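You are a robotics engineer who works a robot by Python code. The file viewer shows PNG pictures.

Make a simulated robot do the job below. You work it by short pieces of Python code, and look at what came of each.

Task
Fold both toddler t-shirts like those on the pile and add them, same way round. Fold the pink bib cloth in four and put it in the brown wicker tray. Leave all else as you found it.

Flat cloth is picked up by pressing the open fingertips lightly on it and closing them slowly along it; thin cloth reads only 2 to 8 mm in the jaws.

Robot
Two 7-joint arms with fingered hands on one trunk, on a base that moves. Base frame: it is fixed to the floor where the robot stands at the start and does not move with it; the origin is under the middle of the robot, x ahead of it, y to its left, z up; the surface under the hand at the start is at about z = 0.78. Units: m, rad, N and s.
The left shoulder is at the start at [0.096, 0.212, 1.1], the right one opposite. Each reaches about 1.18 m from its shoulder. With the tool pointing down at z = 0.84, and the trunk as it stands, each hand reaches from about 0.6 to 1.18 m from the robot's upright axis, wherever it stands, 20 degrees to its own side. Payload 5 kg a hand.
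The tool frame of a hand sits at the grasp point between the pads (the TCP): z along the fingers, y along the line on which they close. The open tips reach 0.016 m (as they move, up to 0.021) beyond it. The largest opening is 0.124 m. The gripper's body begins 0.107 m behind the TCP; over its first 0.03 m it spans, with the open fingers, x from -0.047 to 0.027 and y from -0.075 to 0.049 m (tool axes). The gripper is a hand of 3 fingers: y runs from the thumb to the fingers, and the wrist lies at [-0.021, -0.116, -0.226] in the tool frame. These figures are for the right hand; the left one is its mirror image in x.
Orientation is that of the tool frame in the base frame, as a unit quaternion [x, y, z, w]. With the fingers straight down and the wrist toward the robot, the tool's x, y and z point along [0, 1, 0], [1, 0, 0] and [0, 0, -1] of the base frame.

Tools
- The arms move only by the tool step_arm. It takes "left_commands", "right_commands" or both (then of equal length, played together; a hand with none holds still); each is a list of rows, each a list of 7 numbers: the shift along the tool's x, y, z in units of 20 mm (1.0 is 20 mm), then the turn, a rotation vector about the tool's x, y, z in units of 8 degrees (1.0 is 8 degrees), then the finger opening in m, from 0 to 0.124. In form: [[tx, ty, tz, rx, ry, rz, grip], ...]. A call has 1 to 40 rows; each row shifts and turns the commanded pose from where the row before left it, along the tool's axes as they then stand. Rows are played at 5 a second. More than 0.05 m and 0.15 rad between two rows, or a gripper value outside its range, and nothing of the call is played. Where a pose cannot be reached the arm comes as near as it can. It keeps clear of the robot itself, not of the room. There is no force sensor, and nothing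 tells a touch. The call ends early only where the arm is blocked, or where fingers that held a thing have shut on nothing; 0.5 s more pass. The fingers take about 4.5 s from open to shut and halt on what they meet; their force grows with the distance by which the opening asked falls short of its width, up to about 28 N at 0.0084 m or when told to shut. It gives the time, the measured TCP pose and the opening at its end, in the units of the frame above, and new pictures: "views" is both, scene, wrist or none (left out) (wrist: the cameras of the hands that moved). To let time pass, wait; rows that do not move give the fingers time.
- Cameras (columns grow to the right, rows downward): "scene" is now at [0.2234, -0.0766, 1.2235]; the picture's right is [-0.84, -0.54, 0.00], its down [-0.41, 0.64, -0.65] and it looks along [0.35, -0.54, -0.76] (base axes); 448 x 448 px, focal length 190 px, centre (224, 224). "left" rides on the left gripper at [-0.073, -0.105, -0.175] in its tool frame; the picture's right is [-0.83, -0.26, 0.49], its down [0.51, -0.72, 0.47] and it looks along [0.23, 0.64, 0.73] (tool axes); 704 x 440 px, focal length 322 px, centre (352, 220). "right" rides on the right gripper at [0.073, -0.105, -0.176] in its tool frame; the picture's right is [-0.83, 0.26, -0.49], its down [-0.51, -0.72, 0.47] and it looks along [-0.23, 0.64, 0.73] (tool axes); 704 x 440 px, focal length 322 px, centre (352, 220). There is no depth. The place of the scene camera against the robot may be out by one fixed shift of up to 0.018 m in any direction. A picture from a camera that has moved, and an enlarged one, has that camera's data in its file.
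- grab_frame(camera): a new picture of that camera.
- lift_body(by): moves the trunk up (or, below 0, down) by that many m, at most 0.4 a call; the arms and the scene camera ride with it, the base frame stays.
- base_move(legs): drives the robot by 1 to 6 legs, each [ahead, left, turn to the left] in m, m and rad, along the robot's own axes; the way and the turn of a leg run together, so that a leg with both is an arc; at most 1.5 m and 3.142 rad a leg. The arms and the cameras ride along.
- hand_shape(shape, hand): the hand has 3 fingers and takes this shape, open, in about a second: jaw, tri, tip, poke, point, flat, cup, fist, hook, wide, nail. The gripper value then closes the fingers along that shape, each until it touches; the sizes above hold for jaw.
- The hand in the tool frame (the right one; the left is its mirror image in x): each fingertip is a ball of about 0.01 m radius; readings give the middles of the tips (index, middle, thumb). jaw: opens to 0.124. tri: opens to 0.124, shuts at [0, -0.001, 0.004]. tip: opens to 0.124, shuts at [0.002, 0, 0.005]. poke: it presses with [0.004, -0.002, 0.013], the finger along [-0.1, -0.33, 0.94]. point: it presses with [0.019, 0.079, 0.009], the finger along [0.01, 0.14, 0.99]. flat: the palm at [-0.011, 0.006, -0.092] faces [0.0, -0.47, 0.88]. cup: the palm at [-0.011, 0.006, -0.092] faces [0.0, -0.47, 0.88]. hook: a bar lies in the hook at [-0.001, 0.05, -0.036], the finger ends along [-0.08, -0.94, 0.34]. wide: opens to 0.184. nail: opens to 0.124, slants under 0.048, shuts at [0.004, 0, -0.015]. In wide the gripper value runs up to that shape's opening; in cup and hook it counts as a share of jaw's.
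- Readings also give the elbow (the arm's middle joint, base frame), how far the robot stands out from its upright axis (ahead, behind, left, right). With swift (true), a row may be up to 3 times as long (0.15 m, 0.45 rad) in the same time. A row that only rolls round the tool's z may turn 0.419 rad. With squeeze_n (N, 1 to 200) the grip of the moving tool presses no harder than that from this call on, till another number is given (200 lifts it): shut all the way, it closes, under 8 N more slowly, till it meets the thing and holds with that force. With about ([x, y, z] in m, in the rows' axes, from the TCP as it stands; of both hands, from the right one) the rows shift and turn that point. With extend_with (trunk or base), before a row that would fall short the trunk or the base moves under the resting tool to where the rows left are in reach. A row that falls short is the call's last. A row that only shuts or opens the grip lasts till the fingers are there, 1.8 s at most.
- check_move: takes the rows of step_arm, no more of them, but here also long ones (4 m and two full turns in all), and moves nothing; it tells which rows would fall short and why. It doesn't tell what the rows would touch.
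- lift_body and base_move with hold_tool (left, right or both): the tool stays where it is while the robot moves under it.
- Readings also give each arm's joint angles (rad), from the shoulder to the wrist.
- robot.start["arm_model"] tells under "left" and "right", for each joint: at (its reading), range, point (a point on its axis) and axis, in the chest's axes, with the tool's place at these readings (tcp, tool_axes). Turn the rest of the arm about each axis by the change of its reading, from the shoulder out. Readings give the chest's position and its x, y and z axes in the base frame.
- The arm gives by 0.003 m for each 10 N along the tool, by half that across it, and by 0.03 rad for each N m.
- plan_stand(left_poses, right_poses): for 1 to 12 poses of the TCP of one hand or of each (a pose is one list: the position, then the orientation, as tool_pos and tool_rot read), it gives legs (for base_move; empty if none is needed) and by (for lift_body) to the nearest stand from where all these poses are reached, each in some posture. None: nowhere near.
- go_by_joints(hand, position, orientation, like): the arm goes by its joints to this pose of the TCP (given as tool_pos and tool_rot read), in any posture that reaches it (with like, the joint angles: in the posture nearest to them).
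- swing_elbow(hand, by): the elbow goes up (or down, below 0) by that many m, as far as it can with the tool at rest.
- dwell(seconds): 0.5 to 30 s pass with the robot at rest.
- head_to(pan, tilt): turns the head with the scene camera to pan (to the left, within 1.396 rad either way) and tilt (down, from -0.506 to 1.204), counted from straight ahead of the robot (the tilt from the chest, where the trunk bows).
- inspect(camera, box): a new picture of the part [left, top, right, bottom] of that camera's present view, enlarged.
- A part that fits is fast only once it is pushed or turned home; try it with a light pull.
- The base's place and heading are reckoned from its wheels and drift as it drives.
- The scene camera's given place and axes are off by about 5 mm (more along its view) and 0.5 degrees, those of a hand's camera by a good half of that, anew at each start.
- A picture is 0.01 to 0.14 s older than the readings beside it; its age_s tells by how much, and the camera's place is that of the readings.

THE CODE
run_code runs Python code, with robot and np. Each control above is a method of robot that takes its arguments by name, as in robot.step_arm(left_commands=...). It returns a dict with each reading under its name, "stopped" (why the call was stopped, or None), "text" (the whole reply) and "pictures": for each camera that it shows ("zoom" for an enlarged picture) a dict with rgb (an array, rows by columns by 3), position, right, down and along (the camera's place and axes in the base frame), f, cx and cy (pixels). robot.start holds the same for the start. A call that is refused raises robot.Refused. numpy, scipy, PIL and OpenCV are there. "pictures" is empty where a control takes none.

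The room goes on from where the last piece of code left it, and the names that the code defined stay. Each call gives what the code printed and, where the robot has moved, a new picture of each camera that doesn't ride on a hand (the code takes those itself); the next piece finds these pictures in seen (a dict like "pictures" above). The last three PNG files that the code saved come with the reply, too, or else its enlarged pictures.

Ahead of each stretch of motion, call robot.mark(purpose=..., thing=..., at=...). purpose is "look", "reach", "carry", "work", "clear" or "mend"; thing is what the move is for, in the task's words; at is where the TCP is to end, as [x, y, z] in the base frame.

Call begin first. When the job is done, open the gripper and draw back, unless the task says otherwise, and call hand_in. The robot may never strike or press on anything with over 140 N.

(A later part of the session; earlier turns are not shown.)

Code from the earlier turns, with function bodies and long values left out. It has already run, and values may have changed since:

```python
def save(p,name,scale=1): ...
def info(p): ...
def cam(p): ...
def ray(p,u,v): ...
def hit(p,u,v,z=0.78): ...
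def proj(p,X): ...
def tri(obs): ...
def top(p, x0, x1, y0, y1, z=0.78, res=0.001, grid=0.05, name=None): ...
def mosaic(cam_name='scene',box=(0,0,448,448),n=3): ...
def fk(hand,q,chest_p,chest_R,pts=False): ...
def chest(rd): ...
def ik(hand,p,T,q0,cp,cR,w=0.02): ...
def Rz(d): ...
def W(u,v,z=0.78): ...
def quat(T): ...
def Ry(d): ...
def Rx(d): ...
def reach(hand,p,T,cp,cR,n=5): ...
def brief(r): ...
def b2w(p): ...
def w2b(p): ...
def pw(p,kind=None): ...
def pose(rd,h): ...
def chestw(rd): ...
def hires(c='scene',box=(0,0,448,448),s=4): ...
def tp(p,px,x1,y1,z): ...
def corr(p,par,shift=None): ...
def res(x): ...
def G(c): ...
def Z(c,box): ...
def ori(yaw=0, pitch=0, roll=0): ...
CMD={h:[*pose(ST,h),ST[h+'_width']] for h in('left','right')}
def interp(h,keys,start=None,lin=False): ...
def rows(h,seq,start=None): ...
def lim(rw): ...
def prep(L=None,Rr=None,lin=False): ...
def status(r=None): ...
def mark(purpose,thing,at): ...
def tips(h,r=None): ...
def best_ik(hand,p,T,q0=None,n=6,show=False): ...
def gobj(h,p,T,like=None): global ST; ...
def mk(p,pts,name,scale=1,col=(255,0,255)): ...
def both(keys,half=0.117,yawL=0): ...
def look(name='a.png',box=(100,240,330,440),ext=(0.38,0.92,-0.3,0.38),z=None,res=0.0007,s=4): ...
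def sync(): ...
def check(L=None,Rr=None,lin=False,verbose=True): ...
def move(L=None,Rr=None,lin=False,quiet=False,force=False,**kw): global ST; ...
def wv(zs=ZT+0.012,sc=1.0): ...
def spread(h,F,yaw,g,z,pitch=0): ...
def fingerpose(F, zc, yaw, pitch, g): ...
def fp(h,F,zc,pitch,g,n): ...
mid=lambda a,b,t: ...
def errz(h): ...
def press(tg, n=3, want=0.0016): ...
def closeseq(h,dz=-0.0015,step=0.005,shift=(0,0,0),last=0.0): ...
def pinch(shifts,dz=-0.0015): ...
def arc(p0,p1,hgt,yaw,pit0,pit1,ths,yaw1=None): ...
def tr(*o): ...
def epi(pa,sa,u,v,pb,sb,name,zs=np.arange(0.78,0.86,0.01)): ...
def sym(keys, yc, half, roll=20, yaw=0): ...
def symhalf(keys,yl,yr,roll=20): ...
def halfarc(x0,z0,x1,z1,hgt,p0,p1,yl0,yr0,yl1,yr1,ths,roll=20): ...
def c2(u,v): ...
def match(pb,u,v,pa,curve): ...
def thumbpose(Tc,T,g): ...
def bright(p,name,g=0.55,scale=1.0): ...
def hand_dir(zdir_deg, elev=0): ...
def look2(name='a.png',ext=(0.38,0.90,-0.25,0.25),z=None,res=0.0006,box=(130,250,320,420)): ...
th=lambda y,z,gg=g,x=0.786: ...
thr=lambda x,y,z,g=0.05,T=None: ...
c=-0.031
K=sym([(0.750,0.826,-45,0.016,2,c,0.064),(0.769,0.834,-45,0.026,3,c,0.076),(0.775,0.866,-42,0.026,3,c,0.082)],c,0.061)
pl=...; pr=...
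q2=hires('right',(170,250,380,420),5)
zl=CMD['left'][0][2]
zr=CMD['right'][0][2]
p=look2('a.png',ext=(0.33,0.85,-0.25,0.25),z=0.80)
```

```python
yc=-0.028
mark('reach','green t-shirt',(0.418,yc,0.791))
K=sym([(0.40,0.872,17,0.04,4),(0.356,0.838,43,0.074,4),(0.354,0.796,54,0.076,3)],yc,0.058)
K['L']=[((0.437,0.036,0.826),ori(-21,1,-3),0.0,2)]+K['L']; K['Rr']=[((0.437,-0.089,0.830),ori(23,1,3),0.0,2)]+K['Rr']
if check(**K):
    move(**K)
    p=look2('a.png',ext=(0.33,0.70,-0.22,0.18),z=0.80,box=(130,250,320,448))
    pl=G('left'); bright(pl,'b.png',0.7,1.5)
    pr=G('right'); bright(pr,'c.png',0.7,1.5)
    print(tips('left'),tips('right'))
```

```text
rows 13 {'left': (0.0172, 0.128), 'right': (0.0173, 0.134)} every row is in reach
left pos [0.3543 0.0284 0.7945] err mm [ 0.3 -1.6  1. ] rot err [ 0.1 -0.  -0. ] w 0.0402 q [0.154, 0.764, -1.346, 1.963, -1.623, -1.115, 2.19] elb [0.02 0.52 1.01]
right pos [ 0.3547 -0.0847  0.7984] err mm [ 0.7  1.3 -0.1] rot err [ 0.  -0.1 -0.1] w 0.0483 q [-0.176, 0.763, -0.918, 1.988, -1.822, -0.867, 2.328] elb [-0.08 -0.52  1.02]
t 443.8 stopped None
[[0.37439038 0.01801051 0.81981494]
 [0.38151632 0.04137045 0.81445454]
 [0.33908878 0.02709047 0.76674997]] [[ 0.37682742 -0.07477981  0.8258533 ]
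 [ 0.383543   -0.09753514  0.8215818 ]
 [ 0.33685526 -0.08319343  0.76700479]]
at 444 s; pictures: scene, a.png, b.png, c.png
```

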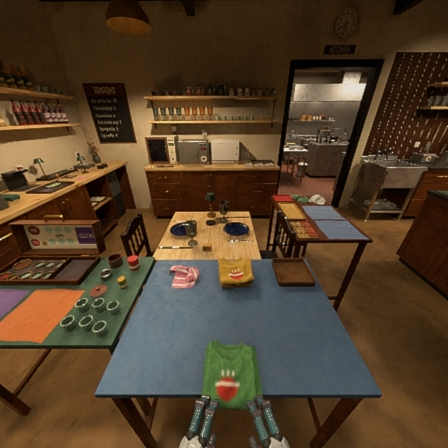

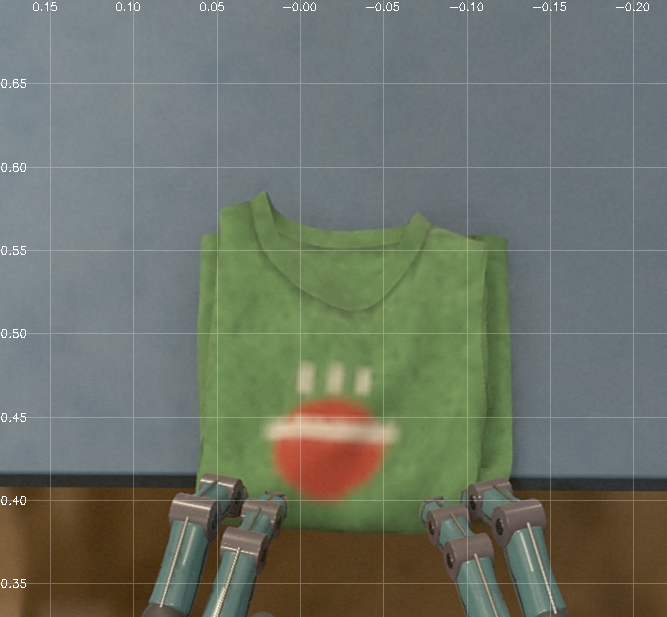

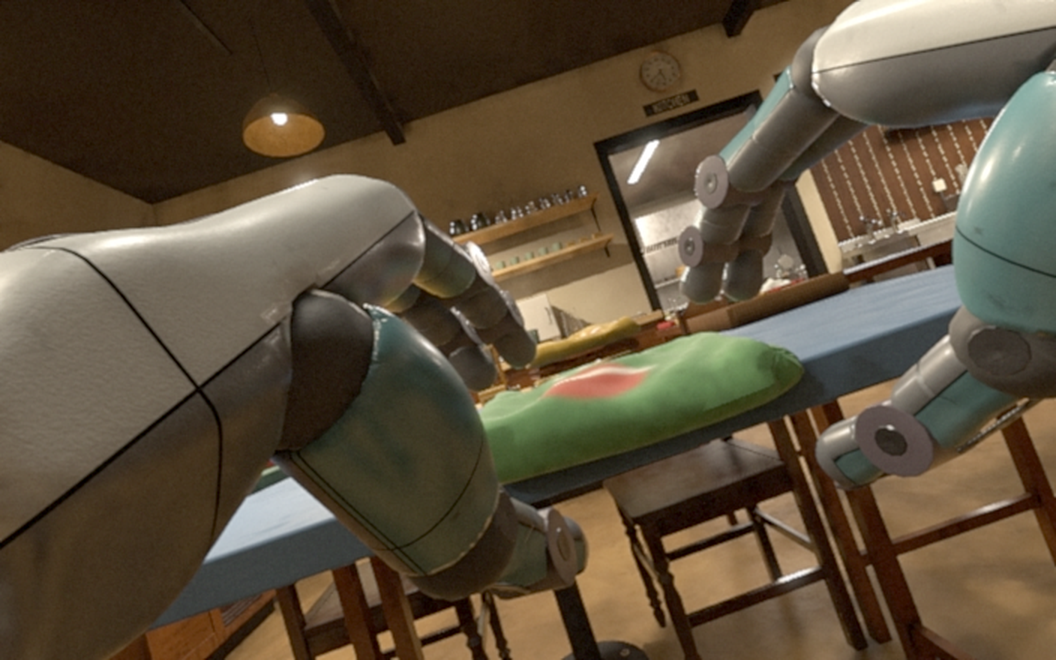

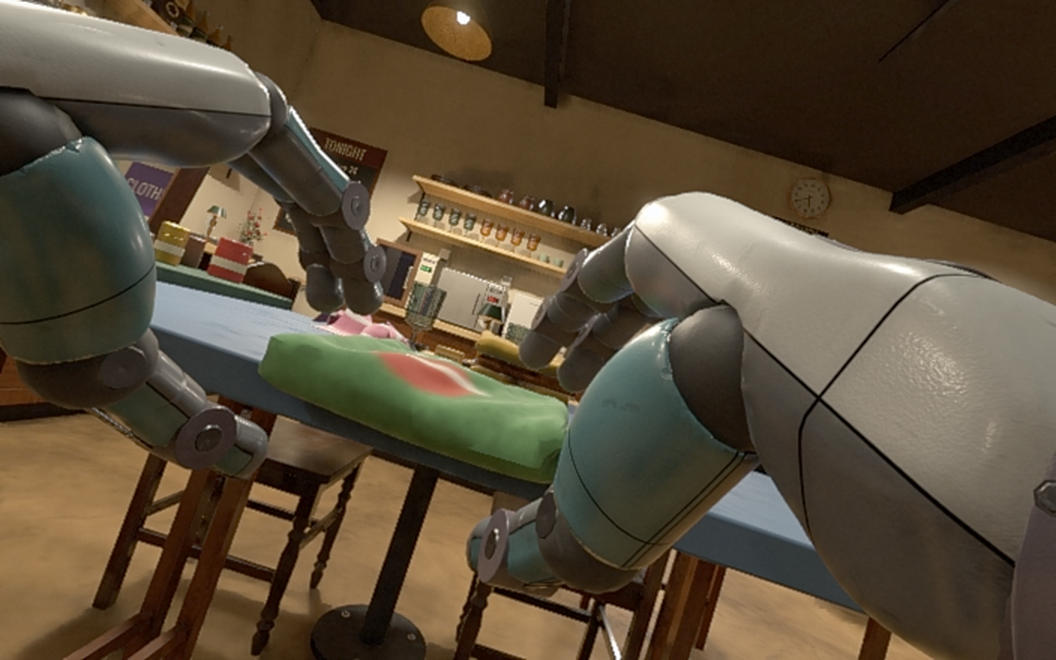

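```python
K=sym([(0.385,0.793,54,0.076,3),(0.421,0.792,54,0.072,4)],yc,0.057)
move(**K,quiet=True)
print(tips('left'),tips('right'))
pinch({'left':(-0.015,0,0.001),'right':(-0.015,0,0.001)},dz=0)
p=hires('scene',(170,320,290,440),5); bright(p,'a.png',0.7,1.4)
pl=G('left'); bright(pl,'b.png',0.7,1.5)
pr=G('right'); bright(pr,'c.png',0.7,1.5)
```

```text
[[0.45015794 0.01819513 0.82710784]
 [0.45782001 0.04128413 0.82121543]
 [0.3971381  0.02701764 0.75032627]] [[ 0.44874065 -0.0741233   0.83018886]
 [ 0.45597699 -0.09831634  0.82588861]
 [ 0.39676655 -0.08328896  0.75422174]]
left pos [0.4062 0.027  0.7918] err mm [ 0.2 -2.   1.3] rot err [ 0.3 -0.   0. ] w 0.0 q [0.215, 0.744, -1.309, 1.922, -1.562, -1.058, 2.199] elb [0.05 0.51 1.  ]
right pos [ 0.4054 -0.0838  0.7957] err mm [-0.6  1.2  0.2] rot err [-0.   0.  -0.1] w 0.0 q [-0.103, 0.731, -0.89, 1.948, -1.763, -0.801, 2.321] elb [-0.06 -0.51  1.01]
t 450.6 stopped None
left [[-0.0166, 0.0038, 0.0037], [0.0148, 0.0118, 0.0059], [0.0034, -0.011, 0.0033]]
right [[0.0076, 0.009, 0.0064], [-0.0146, 0.0107, 0.007], [-0.0012, -0.0127, 0.0043]]
at 451 s; pictures: scene, a.png, b.png, c.png
```

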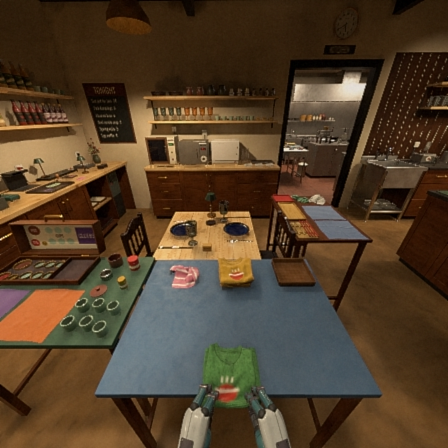

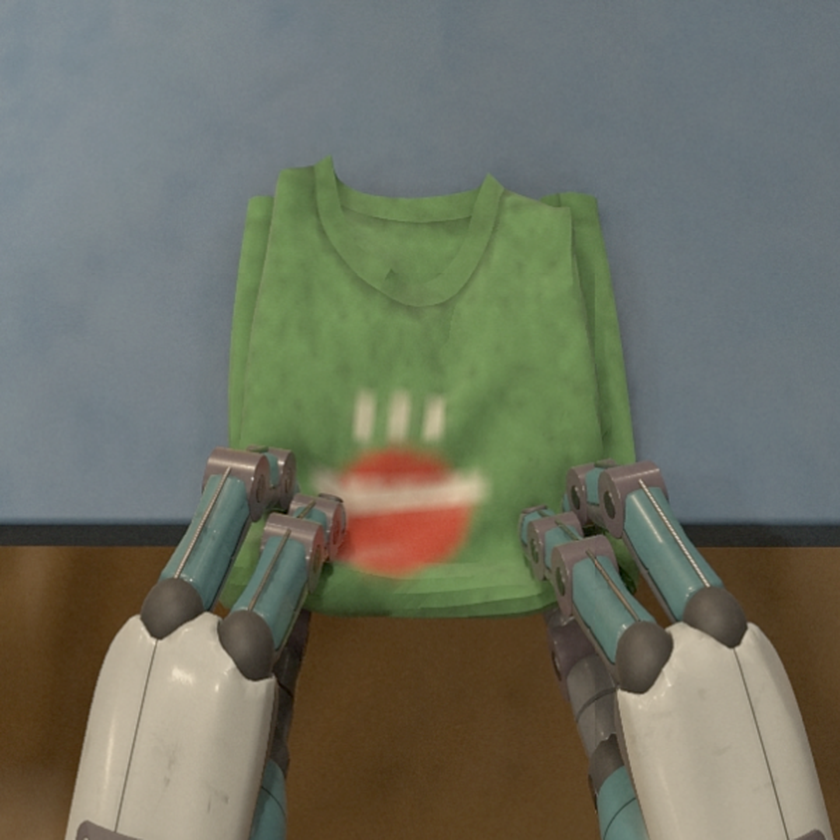

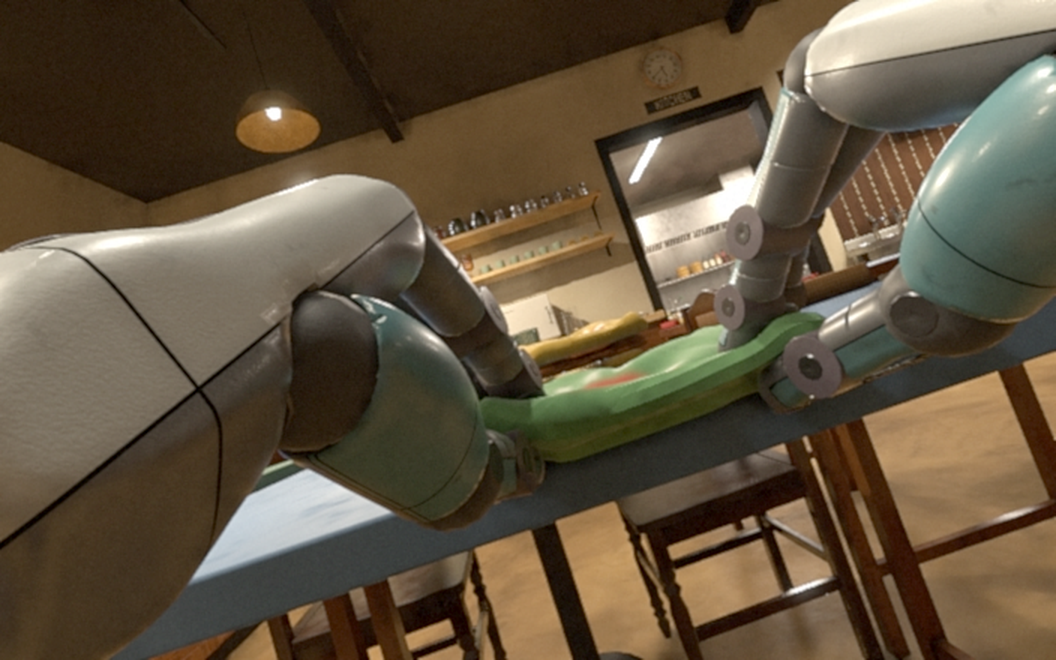

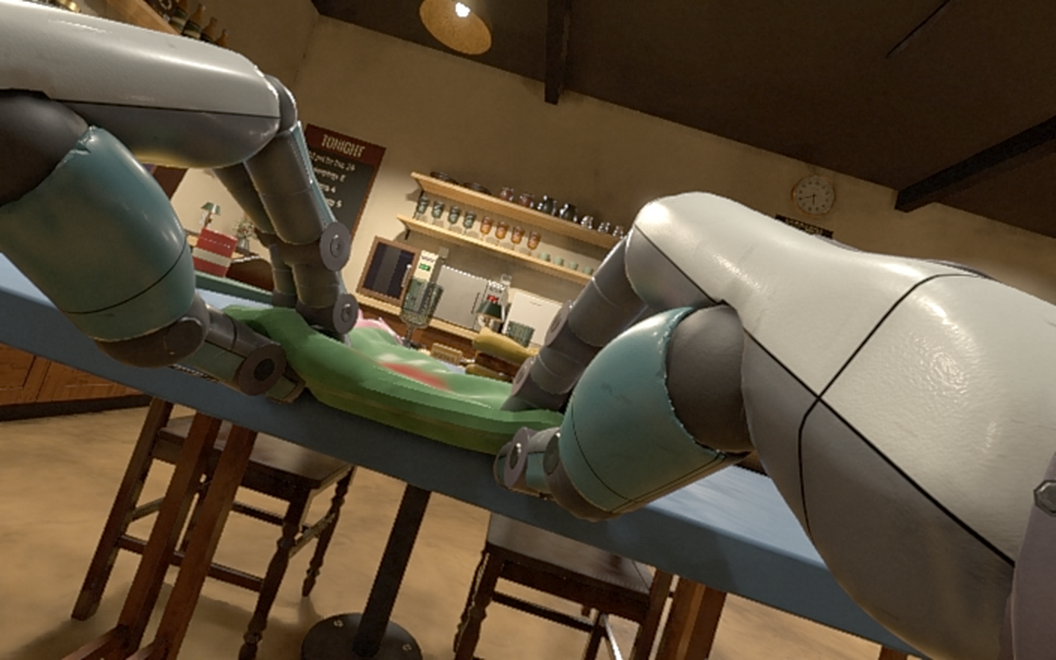

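```python
yp=-0.070
mark('carry','green t-shirt',(0.873,yp,0.858))
K=sym([(0.422,0.88,52,0.0,5),(0.455,0.97,48,0.0,5),(0.53,1.035,46,0.0,5,-0.035)],yc,0.057)
move(**K)
pl=G('left'); bright(pl,'b.png',0.7,1.5)
p=hires('scene',(130,230,320,420),4); bright(p,'a.png',0.7,1.2)
K2=sym([(0.75,1.062,46,0.0,9,-0.055),(0.95,1.058,46,0.0,9),(1.038,1.032,46,0.0,6)],yp,0.057)
check(**K2)
```

```text
left pos [0.5314 0.0203 1.033 ] err mm [ 1.4 -1.7  0.5] rot err [ 0.  -0.1  0.2] w 0.0 q [0.531, 0.81, -1.119, 2.361, -0.684, -1.04, 1.587] elb [0.16 0.53 1.05]
right pos [ 0.5304 -0.0914  1.037 ] err mm [ 0.4  0.6 -0.5] rot err [-0.1 -0.1 -0. ] w 0.0 q [0.237, 0.866, -0.757, 2.395, -0.613, -0.826, 1.492] elb [ 0.07 -0.56  1.05]
t 454.7 stopped None
rows 24 {'left': (0.026, 0.0), 'right': (0.026, 0.0)} every row is in reach
at 457 s; pictures: scene, b.png, a.png
```

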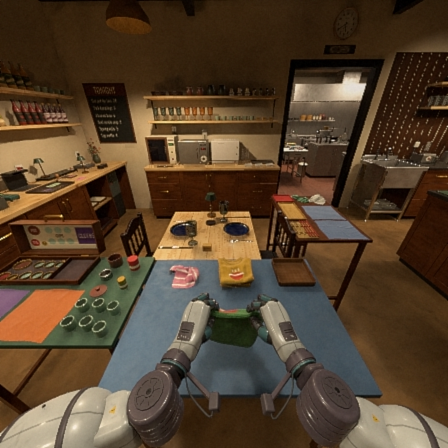

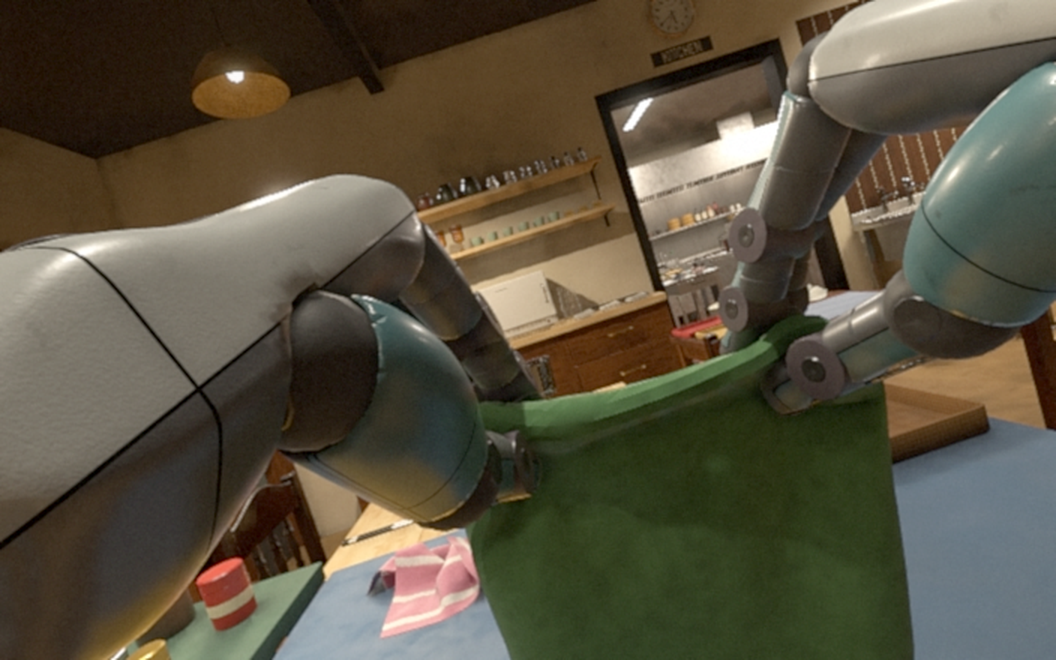

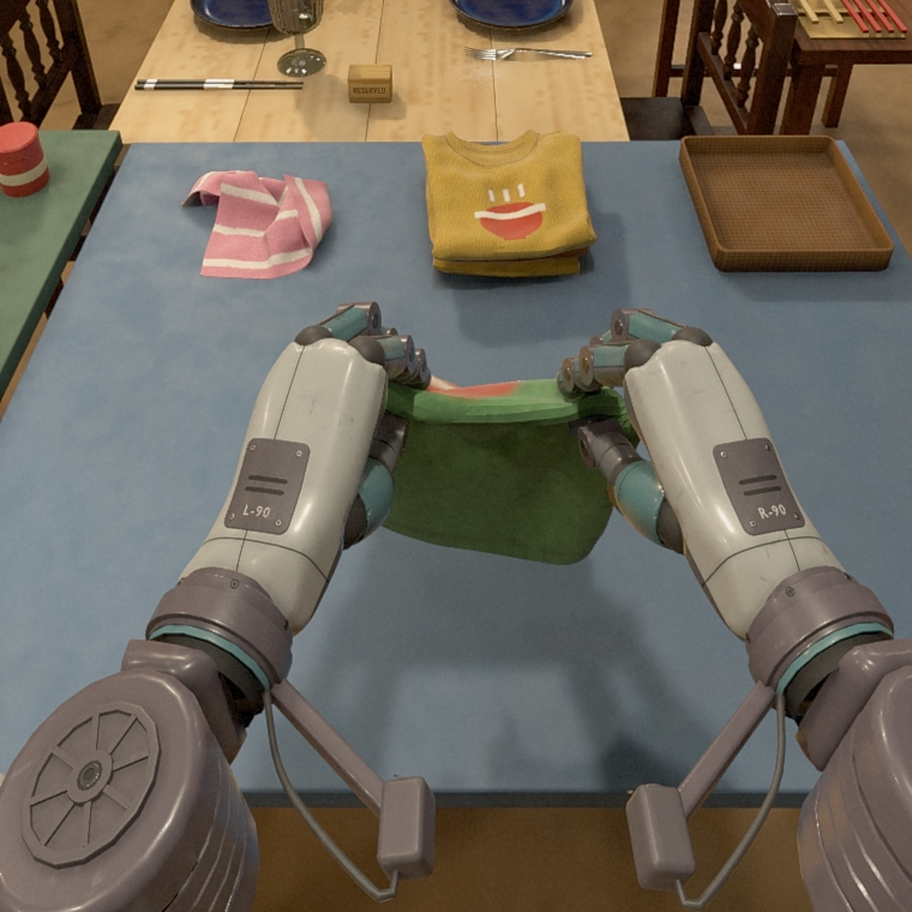

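```python
K2=sym([(0.75,1.062,46,0.0,9,-0.055),(0.95,1.060,46,0.0,9),(1.030,1.042,46,0.0,6)],yp,0.057)
move(**K2)
pl=G('left'); bright(pl,'b.png',0.7,1.5)
pr=G('right'); bright(pr,'c.png',0.7,1.5)
p=hires('scene',(185,205,285,300),6); bright(p,'a.png',0.7,1.5)
```

```text
left pos [ 1.0314 -0.0138  1.038 ] err mm [ 1.4 -0.8 -1.5] rot err [0.1 0.  0.2] w 0.0 q [1.127, 0.236, -0.995, 0.955, -0.464, -0.29, 1.599] elb [0.41 0.29 1.13]
right pos [ 1.0304 -0.1268  1.0438] err mm [ 0.4  0.2 -0.7] rot err [-0.1 -0.1 -0. ] w 0.0 q [1.082, 0.408, -0.897, 1.025, -0.157, -0.164, 1.292] elb [ 0.39 -0.38  1.13]
t 462.5 stopped None
at 465 s; pictures: scene, b.png, c.png, a.png
```

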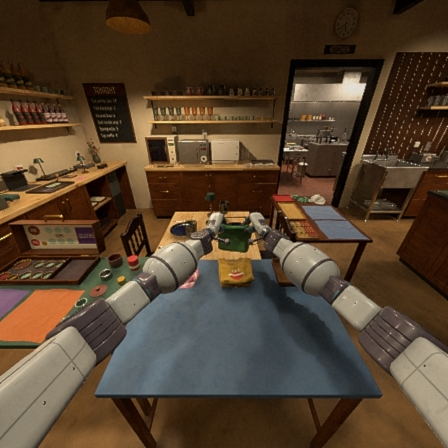

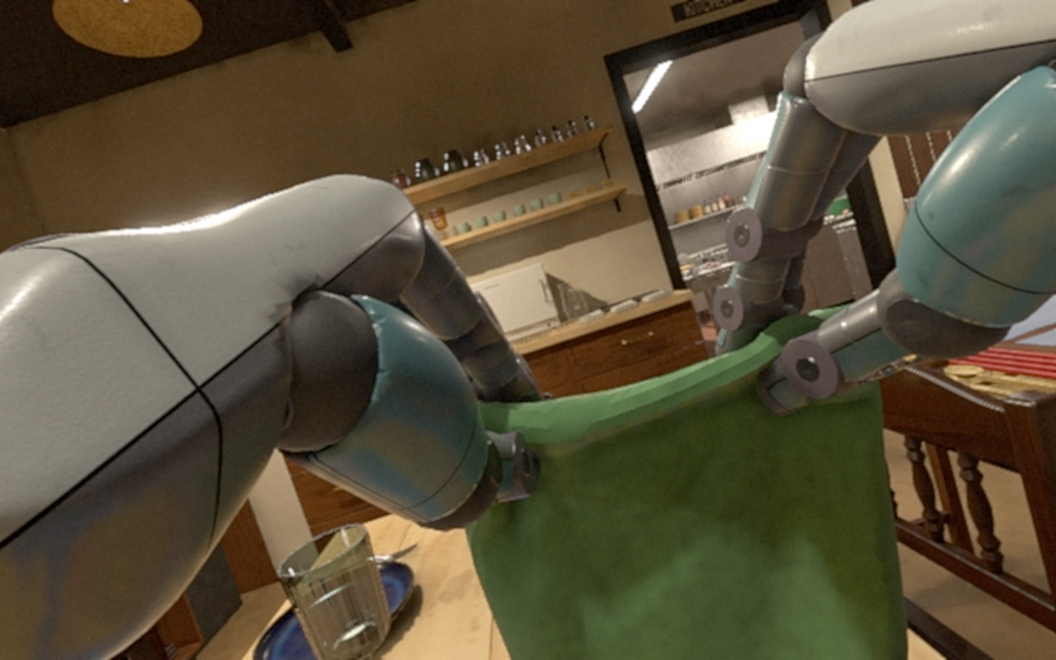

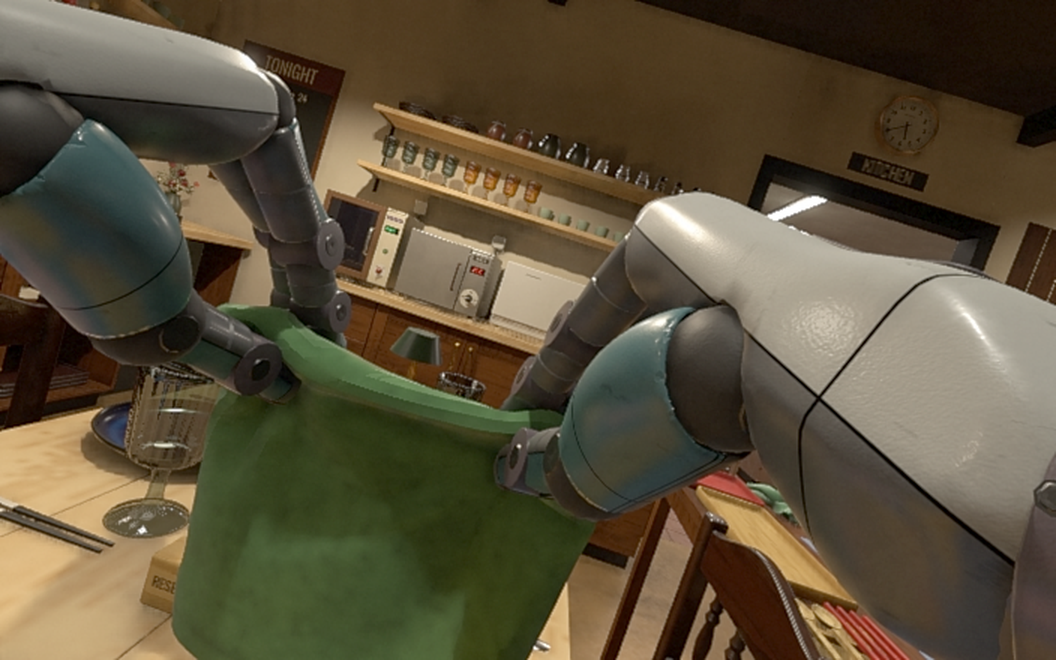

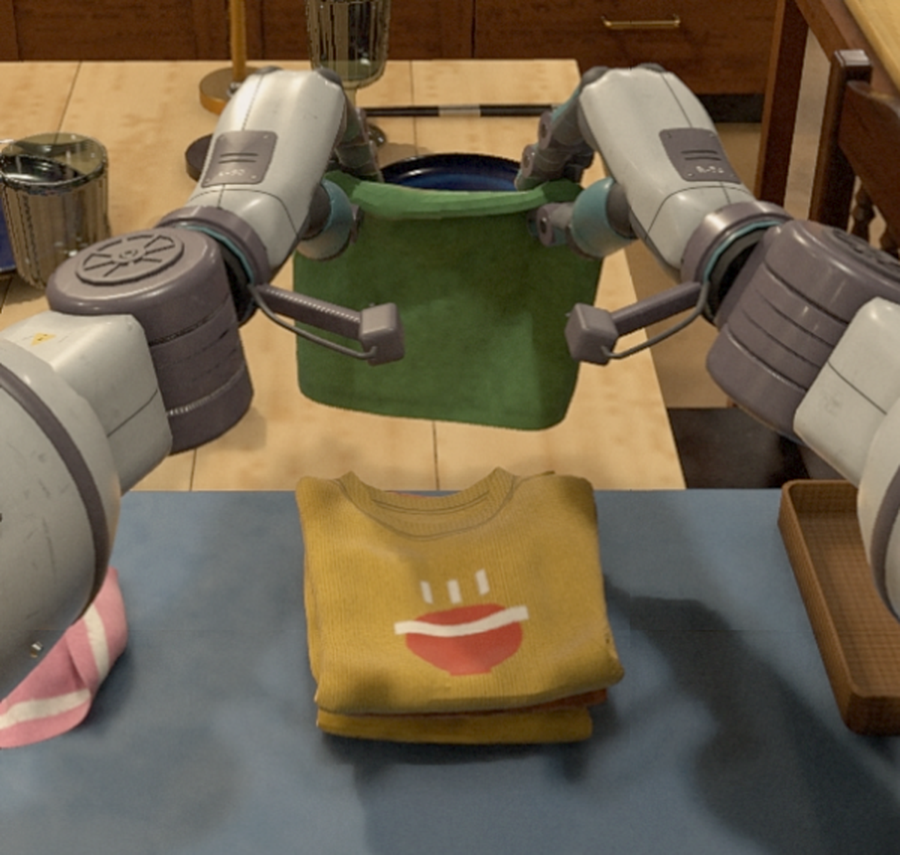

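```python
tr((p,1.5,302,392),(pr,1.5,178,640))
for z in (0.87,0.88,0.89): print(z,hit(p,302/1.5,392/1.5,z).round(3),hit(p,430/1.5,420/1.5,z).round(3),hit(p,560/1.5,425/1.5,z).round(3))
for z in (0.835,0.845): print(z,[hit(p,u/1.5,v/1.5,z).round(3) for u,v in [(300,480),(352,472),(420,495),(498,468),(590,482),(320,690),(620,670),(460,700)]])
print(p['position'])
```

```text
[1.0624 0.0199 0.8715] [0.0068 0.0068]
0.87 [1.075 0.023 0.87 ] [ 1.044 -0.061  0.87 ] [ 1.038 -0.144  0.87 ]
0.88 [1.062 0.022 0.88 ] [ 1.031 -0.06   0.88 ] [ 1.025 -0.142  0.88 ]
0.89 [1.048 0.022 0.89 ] [ 1.018 -0.059  0.89 ] [ 1.012 -0.14   0.89 ]
0.835 [array([1.028, 0.024, 0.835]), array([ 1.035, -0.01 ,  0.835]), array([ 1.012, -0.053,  0.835]), array([ 1.038, -0.105,  0.835]), array([ 1.023, -0.163,  0.835]), array([0.847, 0.008, 0.835]), array([ 0.86 , -0.16 ,  0.835]), array([ 0.839, -0.069,  0.835])]
0.845 [array([1.015, 0.023, 0.845]), array([ 1.023, -0.01 ,  0.845]), array([ 1.   , -0.053,  0.845]), array([ 1.026, -0.104,  0.845]), array([ 1.011, -0.161,  0.845]), array([0.838, 0.008, 0.845]), array([ 0.851, -0.157,  0.845]), array([ 0.83 , -0.068,  0.845])]
[ 0.1592118  -0.01073062  1.54880768]
at 465 s; pictures: none, as the robot has not moved
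```

```python
yp=-0.076
K=sym([(1.010,1.018,46,0.0,3),(0.988,0.990,46,0.0,3),(0.958,0.957,46,0.0,3)],yp,0.057)
move(**K)
pl=G('left'); bright(pl,'b.png',0.7,1.5)
pr=G('right'); bright(pr,'c.png',0.7,1.5)
p=hires('scene',(185,205,285,300),6); bright(p,'a.png',0.7,1.5)
```

```text
left pos [ 0.9587 -0.0206  0.9554] err mm [ 0.7 -1.6  0.9] rot err [ 0.1 -0.3  0.1] w 0.0 q [0.909, 0.255, -0.883, 1.117, -0.679, -0.325, 1.649] elb [0.35 0.3  1.05]
right pos [ 0.9578 -0.1329  0.9607] err mm [-0.2  0.1  1.2] rot err [-0.2 -0.2 -0. ] w 0.0 q [0.826, 0.412, -0.7, 1.183, -0.298, -0.155, 1.241] elb [ 0.32 -0.38  1.05]
t 466.9 stopped None
at 470 s; pictures: scene, b.png, c.png, a.png
```

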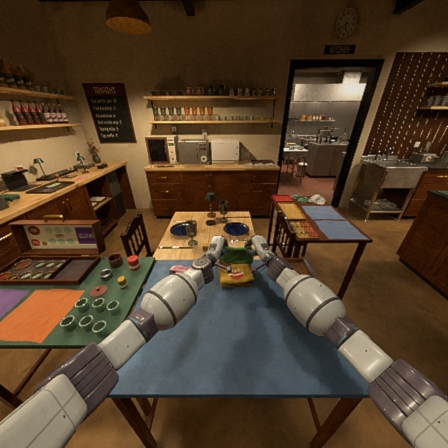

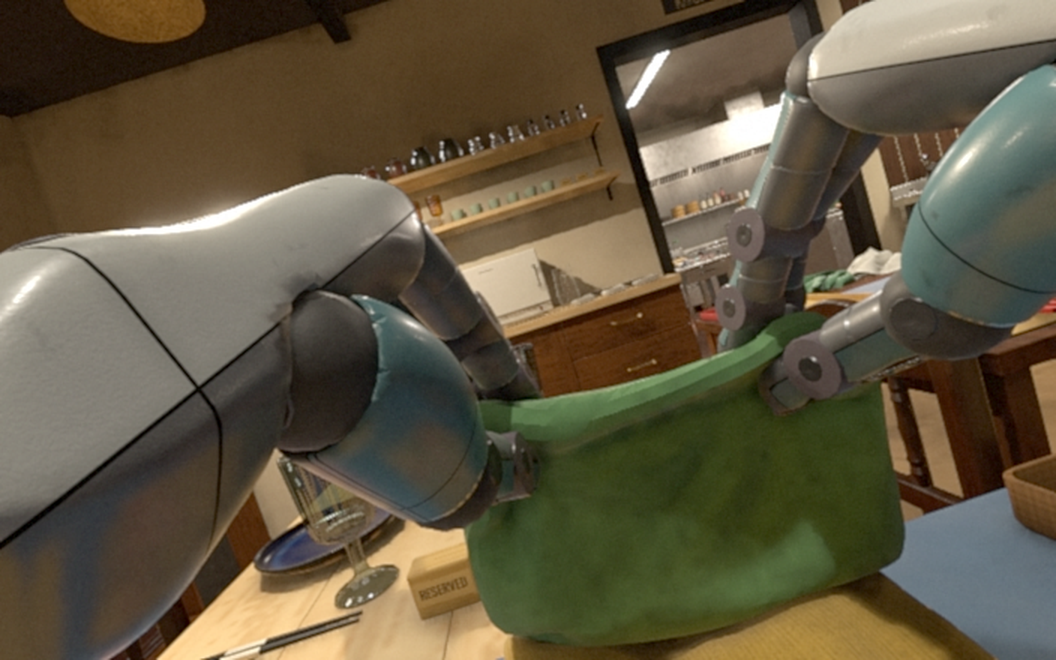

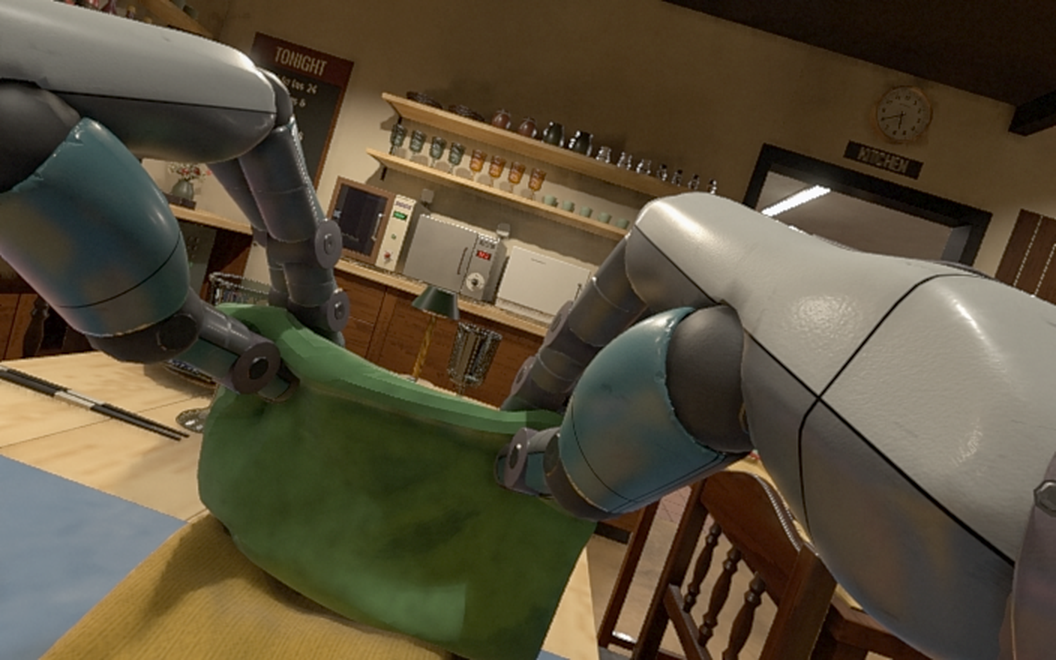

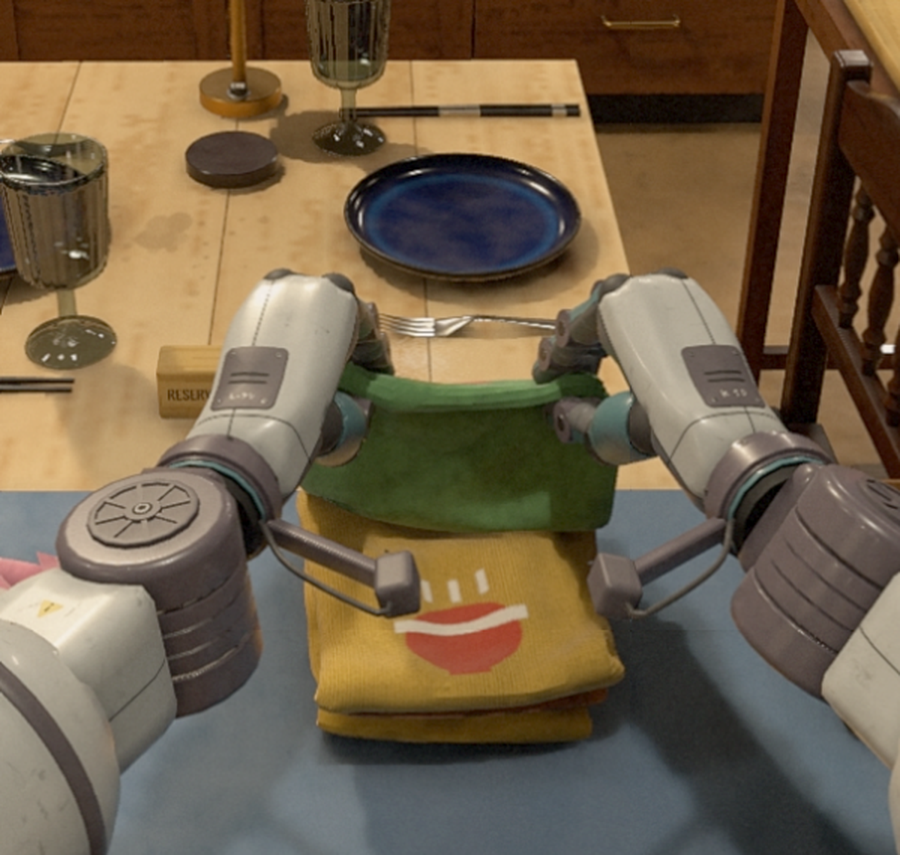

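```python
yp=-0.073
K=sym([(0.925,0.925,46,0.0,3),(0.900,0.903,46,0.0,3),(0.884,0.882,46,0.0,3),(0.876,0.859,46,0.0,3)],yp,0.057)
move(**K)
pl=G('left'); bright(pl,'b.png',0.7,1.5)
pr=G('right'); bright(pr,'c.png',0.7,1.5)
p=hires('scene',(185,205,285,300),6); bright(p,'a.png',0.7,1.5)
```

```text
left pos [ 0.8762 -0.0178  0.8568] err mm [ 0.2 -1.8  0.3] rot err [-0.1 -0.1  0. ] w 0.0 q [0.663, 0.234, -0.744, 1.206, -1.026, -0.283, 1.805] elb [0.27 0.3  0.98]
right pos [ 0.8749 -0.1292  0.8613] err mm [-1.1  0.8 -0.2] rot err [-0.3 -0.1 -0. ] w 0.0 q [0.562, 0.34, -0.499, 1.271, -0.503, -0.075, 1.227] elb [ 0.23 -0.36  0.97]
t 472.6 stopped None
at 478 s; pictures: scene, b.png, c.png, a.png
```

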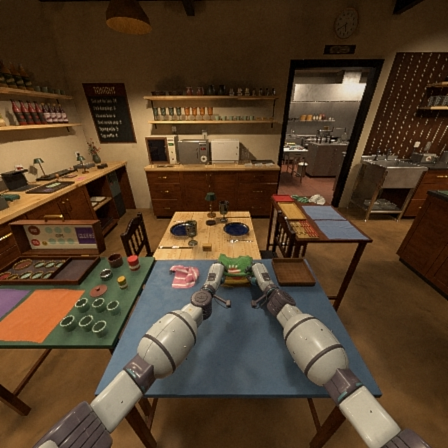

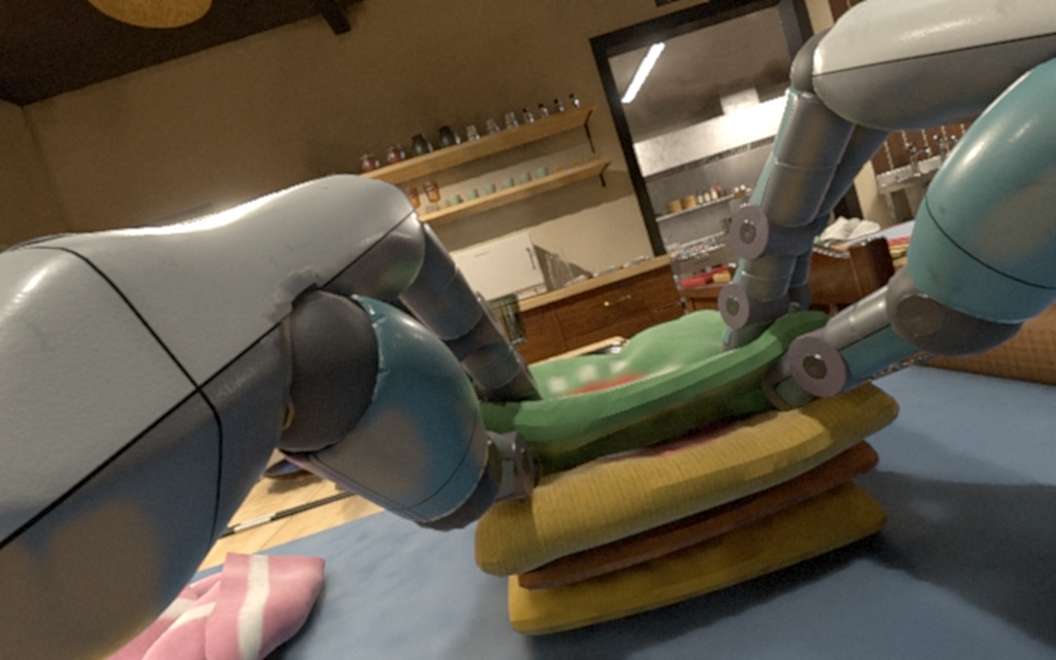

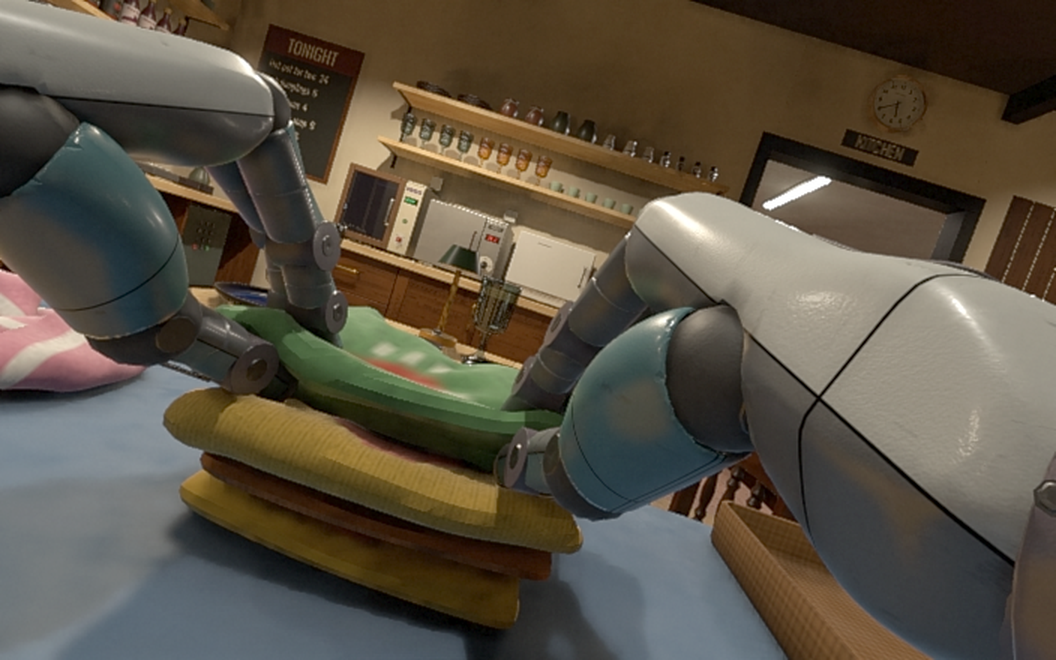

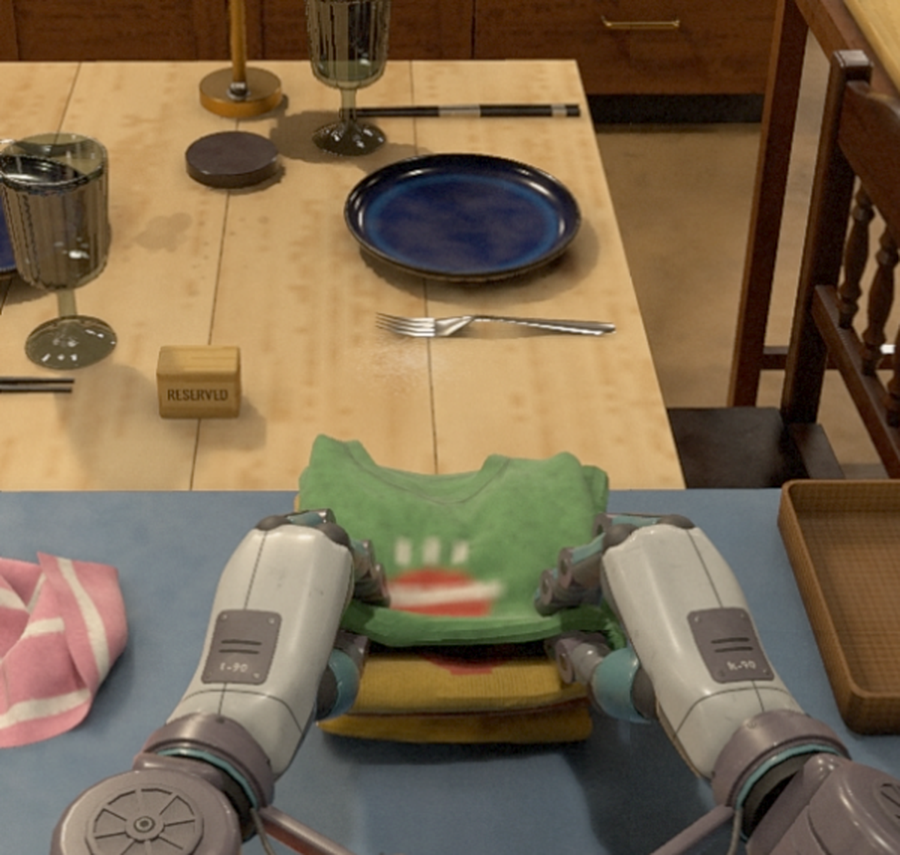

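```python
move(**sym([(0.869,0.858,46,0.0,2)],yp,0.057),quiet=True)
mark('clear','green t-shirt',(0.76,yp,0.90))
K=sym([(0.868,0.863,46,0.016,2),(0.862,0.868,46,0.030,3),(0.845,0.869,46,0.036,2),(0.815,0.872,46,0.036,2),(0.74,0.90,42,0.036,4,yp+0.03,0.12)],yp,0.057)
if check(**K):
    move(**K)
    pl=G('left'); bright(pl,'b.png',0.7,1.5)
    pr=G('right'); bright(pr,'c.png',0.7,1.5)
    p=hires('scene',(160,235,325,300),6); bright(p,'a.png',0.7,1.3)
```

```text
rows 13 {'left': (0.0429, 0.017), 'right': (0.0262, 0.017)} every row is in reach
left pos [0.7395 0.0762 0.896 ] err mm [-0.5 -0.8 -1.5] rot err [ 0.1  0.2 -0.1] w 0.034 q [0.536, 0.623, -0.862, 1.737, -0.597, -0.513, 1.609] elb [0.19 0.47 1.01]
right pos [ 0.7383 -0.1624  0.9021] err mm [-1.7  0.6 -0.4] rot err [-0.  -0.3 -0.2] w 0.034 q [0.363, 0.621, -0.567, 1.749, -0.365, -0.337, 1.286] elb [ 0.13 -0.48  0.99]
t 487.3 stopped None
at 487 s; pictures: scene, b.png, c.png, a.png
```

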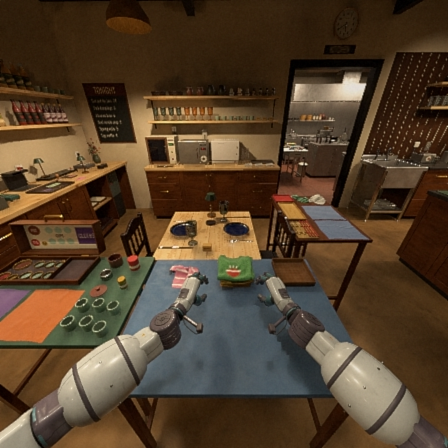

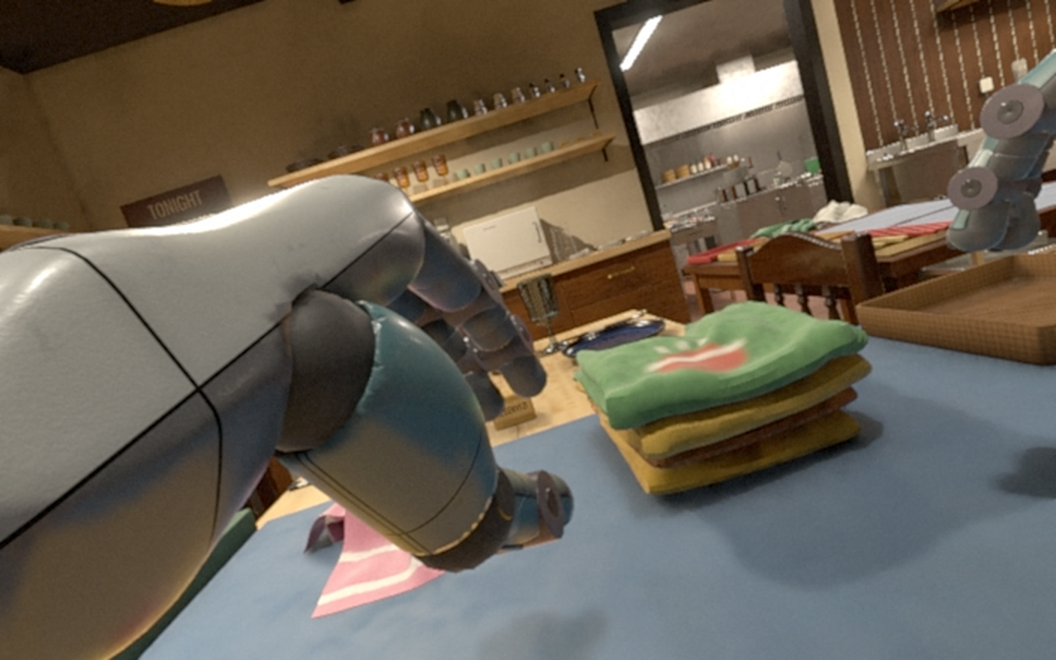

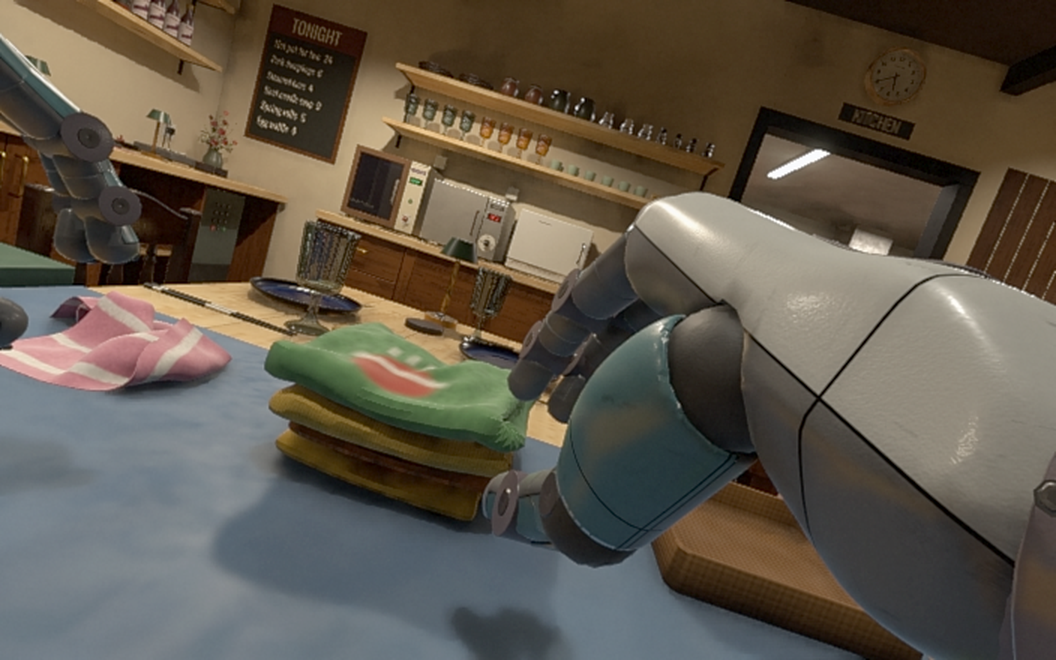

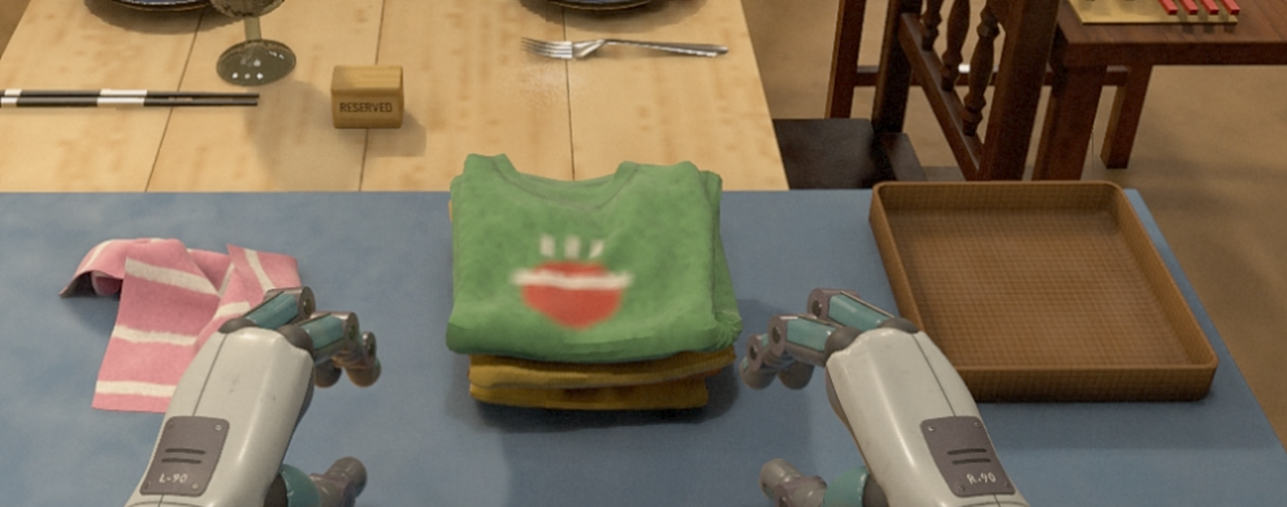

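```python
for z in (0.85,0.865): print(z,[hit(p,u/1.3,v/1.3,z).round(3) for u,v in [(448,340),(740,328),(452,182),(720,178),(470,156),(690,165),(580,355)]])
q3=hires('right',(0,170,175,280),4); bright(q3,'b.png',0.8,1.7)
q2=hires('left',(190,320,310,420),6); bright(q2,'c.png',0.8,1.2)
top(p,0.80,1.10,-0.25,0.35,z=0.80,res=0.0005,name='a.png')
```

```text
0.85 [array([0.853, 0.024, 0.85 ]), array([ 0.861, -0.164,  0.85 ]), array([1.009, 0.025, 0.85 ]), array([ 1.011, -0.171,  0.85 ]), array([1.039, 0.012, 0.85 ]), array([ 1.027, -0.151,  0.85 ]), array([ 0.839, -0.06 ,  0.85 ])]
0.865 [array([0.838, 0.023, 0.865]), array([ 0.846, -0.161,  0.865]), array([0.991, 0.024, 0.865]), array([ 0.993, -0.168,  0.865]), array([1.02 , 0.012, 0.865]), array([ 1.008, -0.148,  0.865]), array([ 0.825, -0.059,  0.865])]
at 487 s; pictures: b.png, c.png, a.png
```

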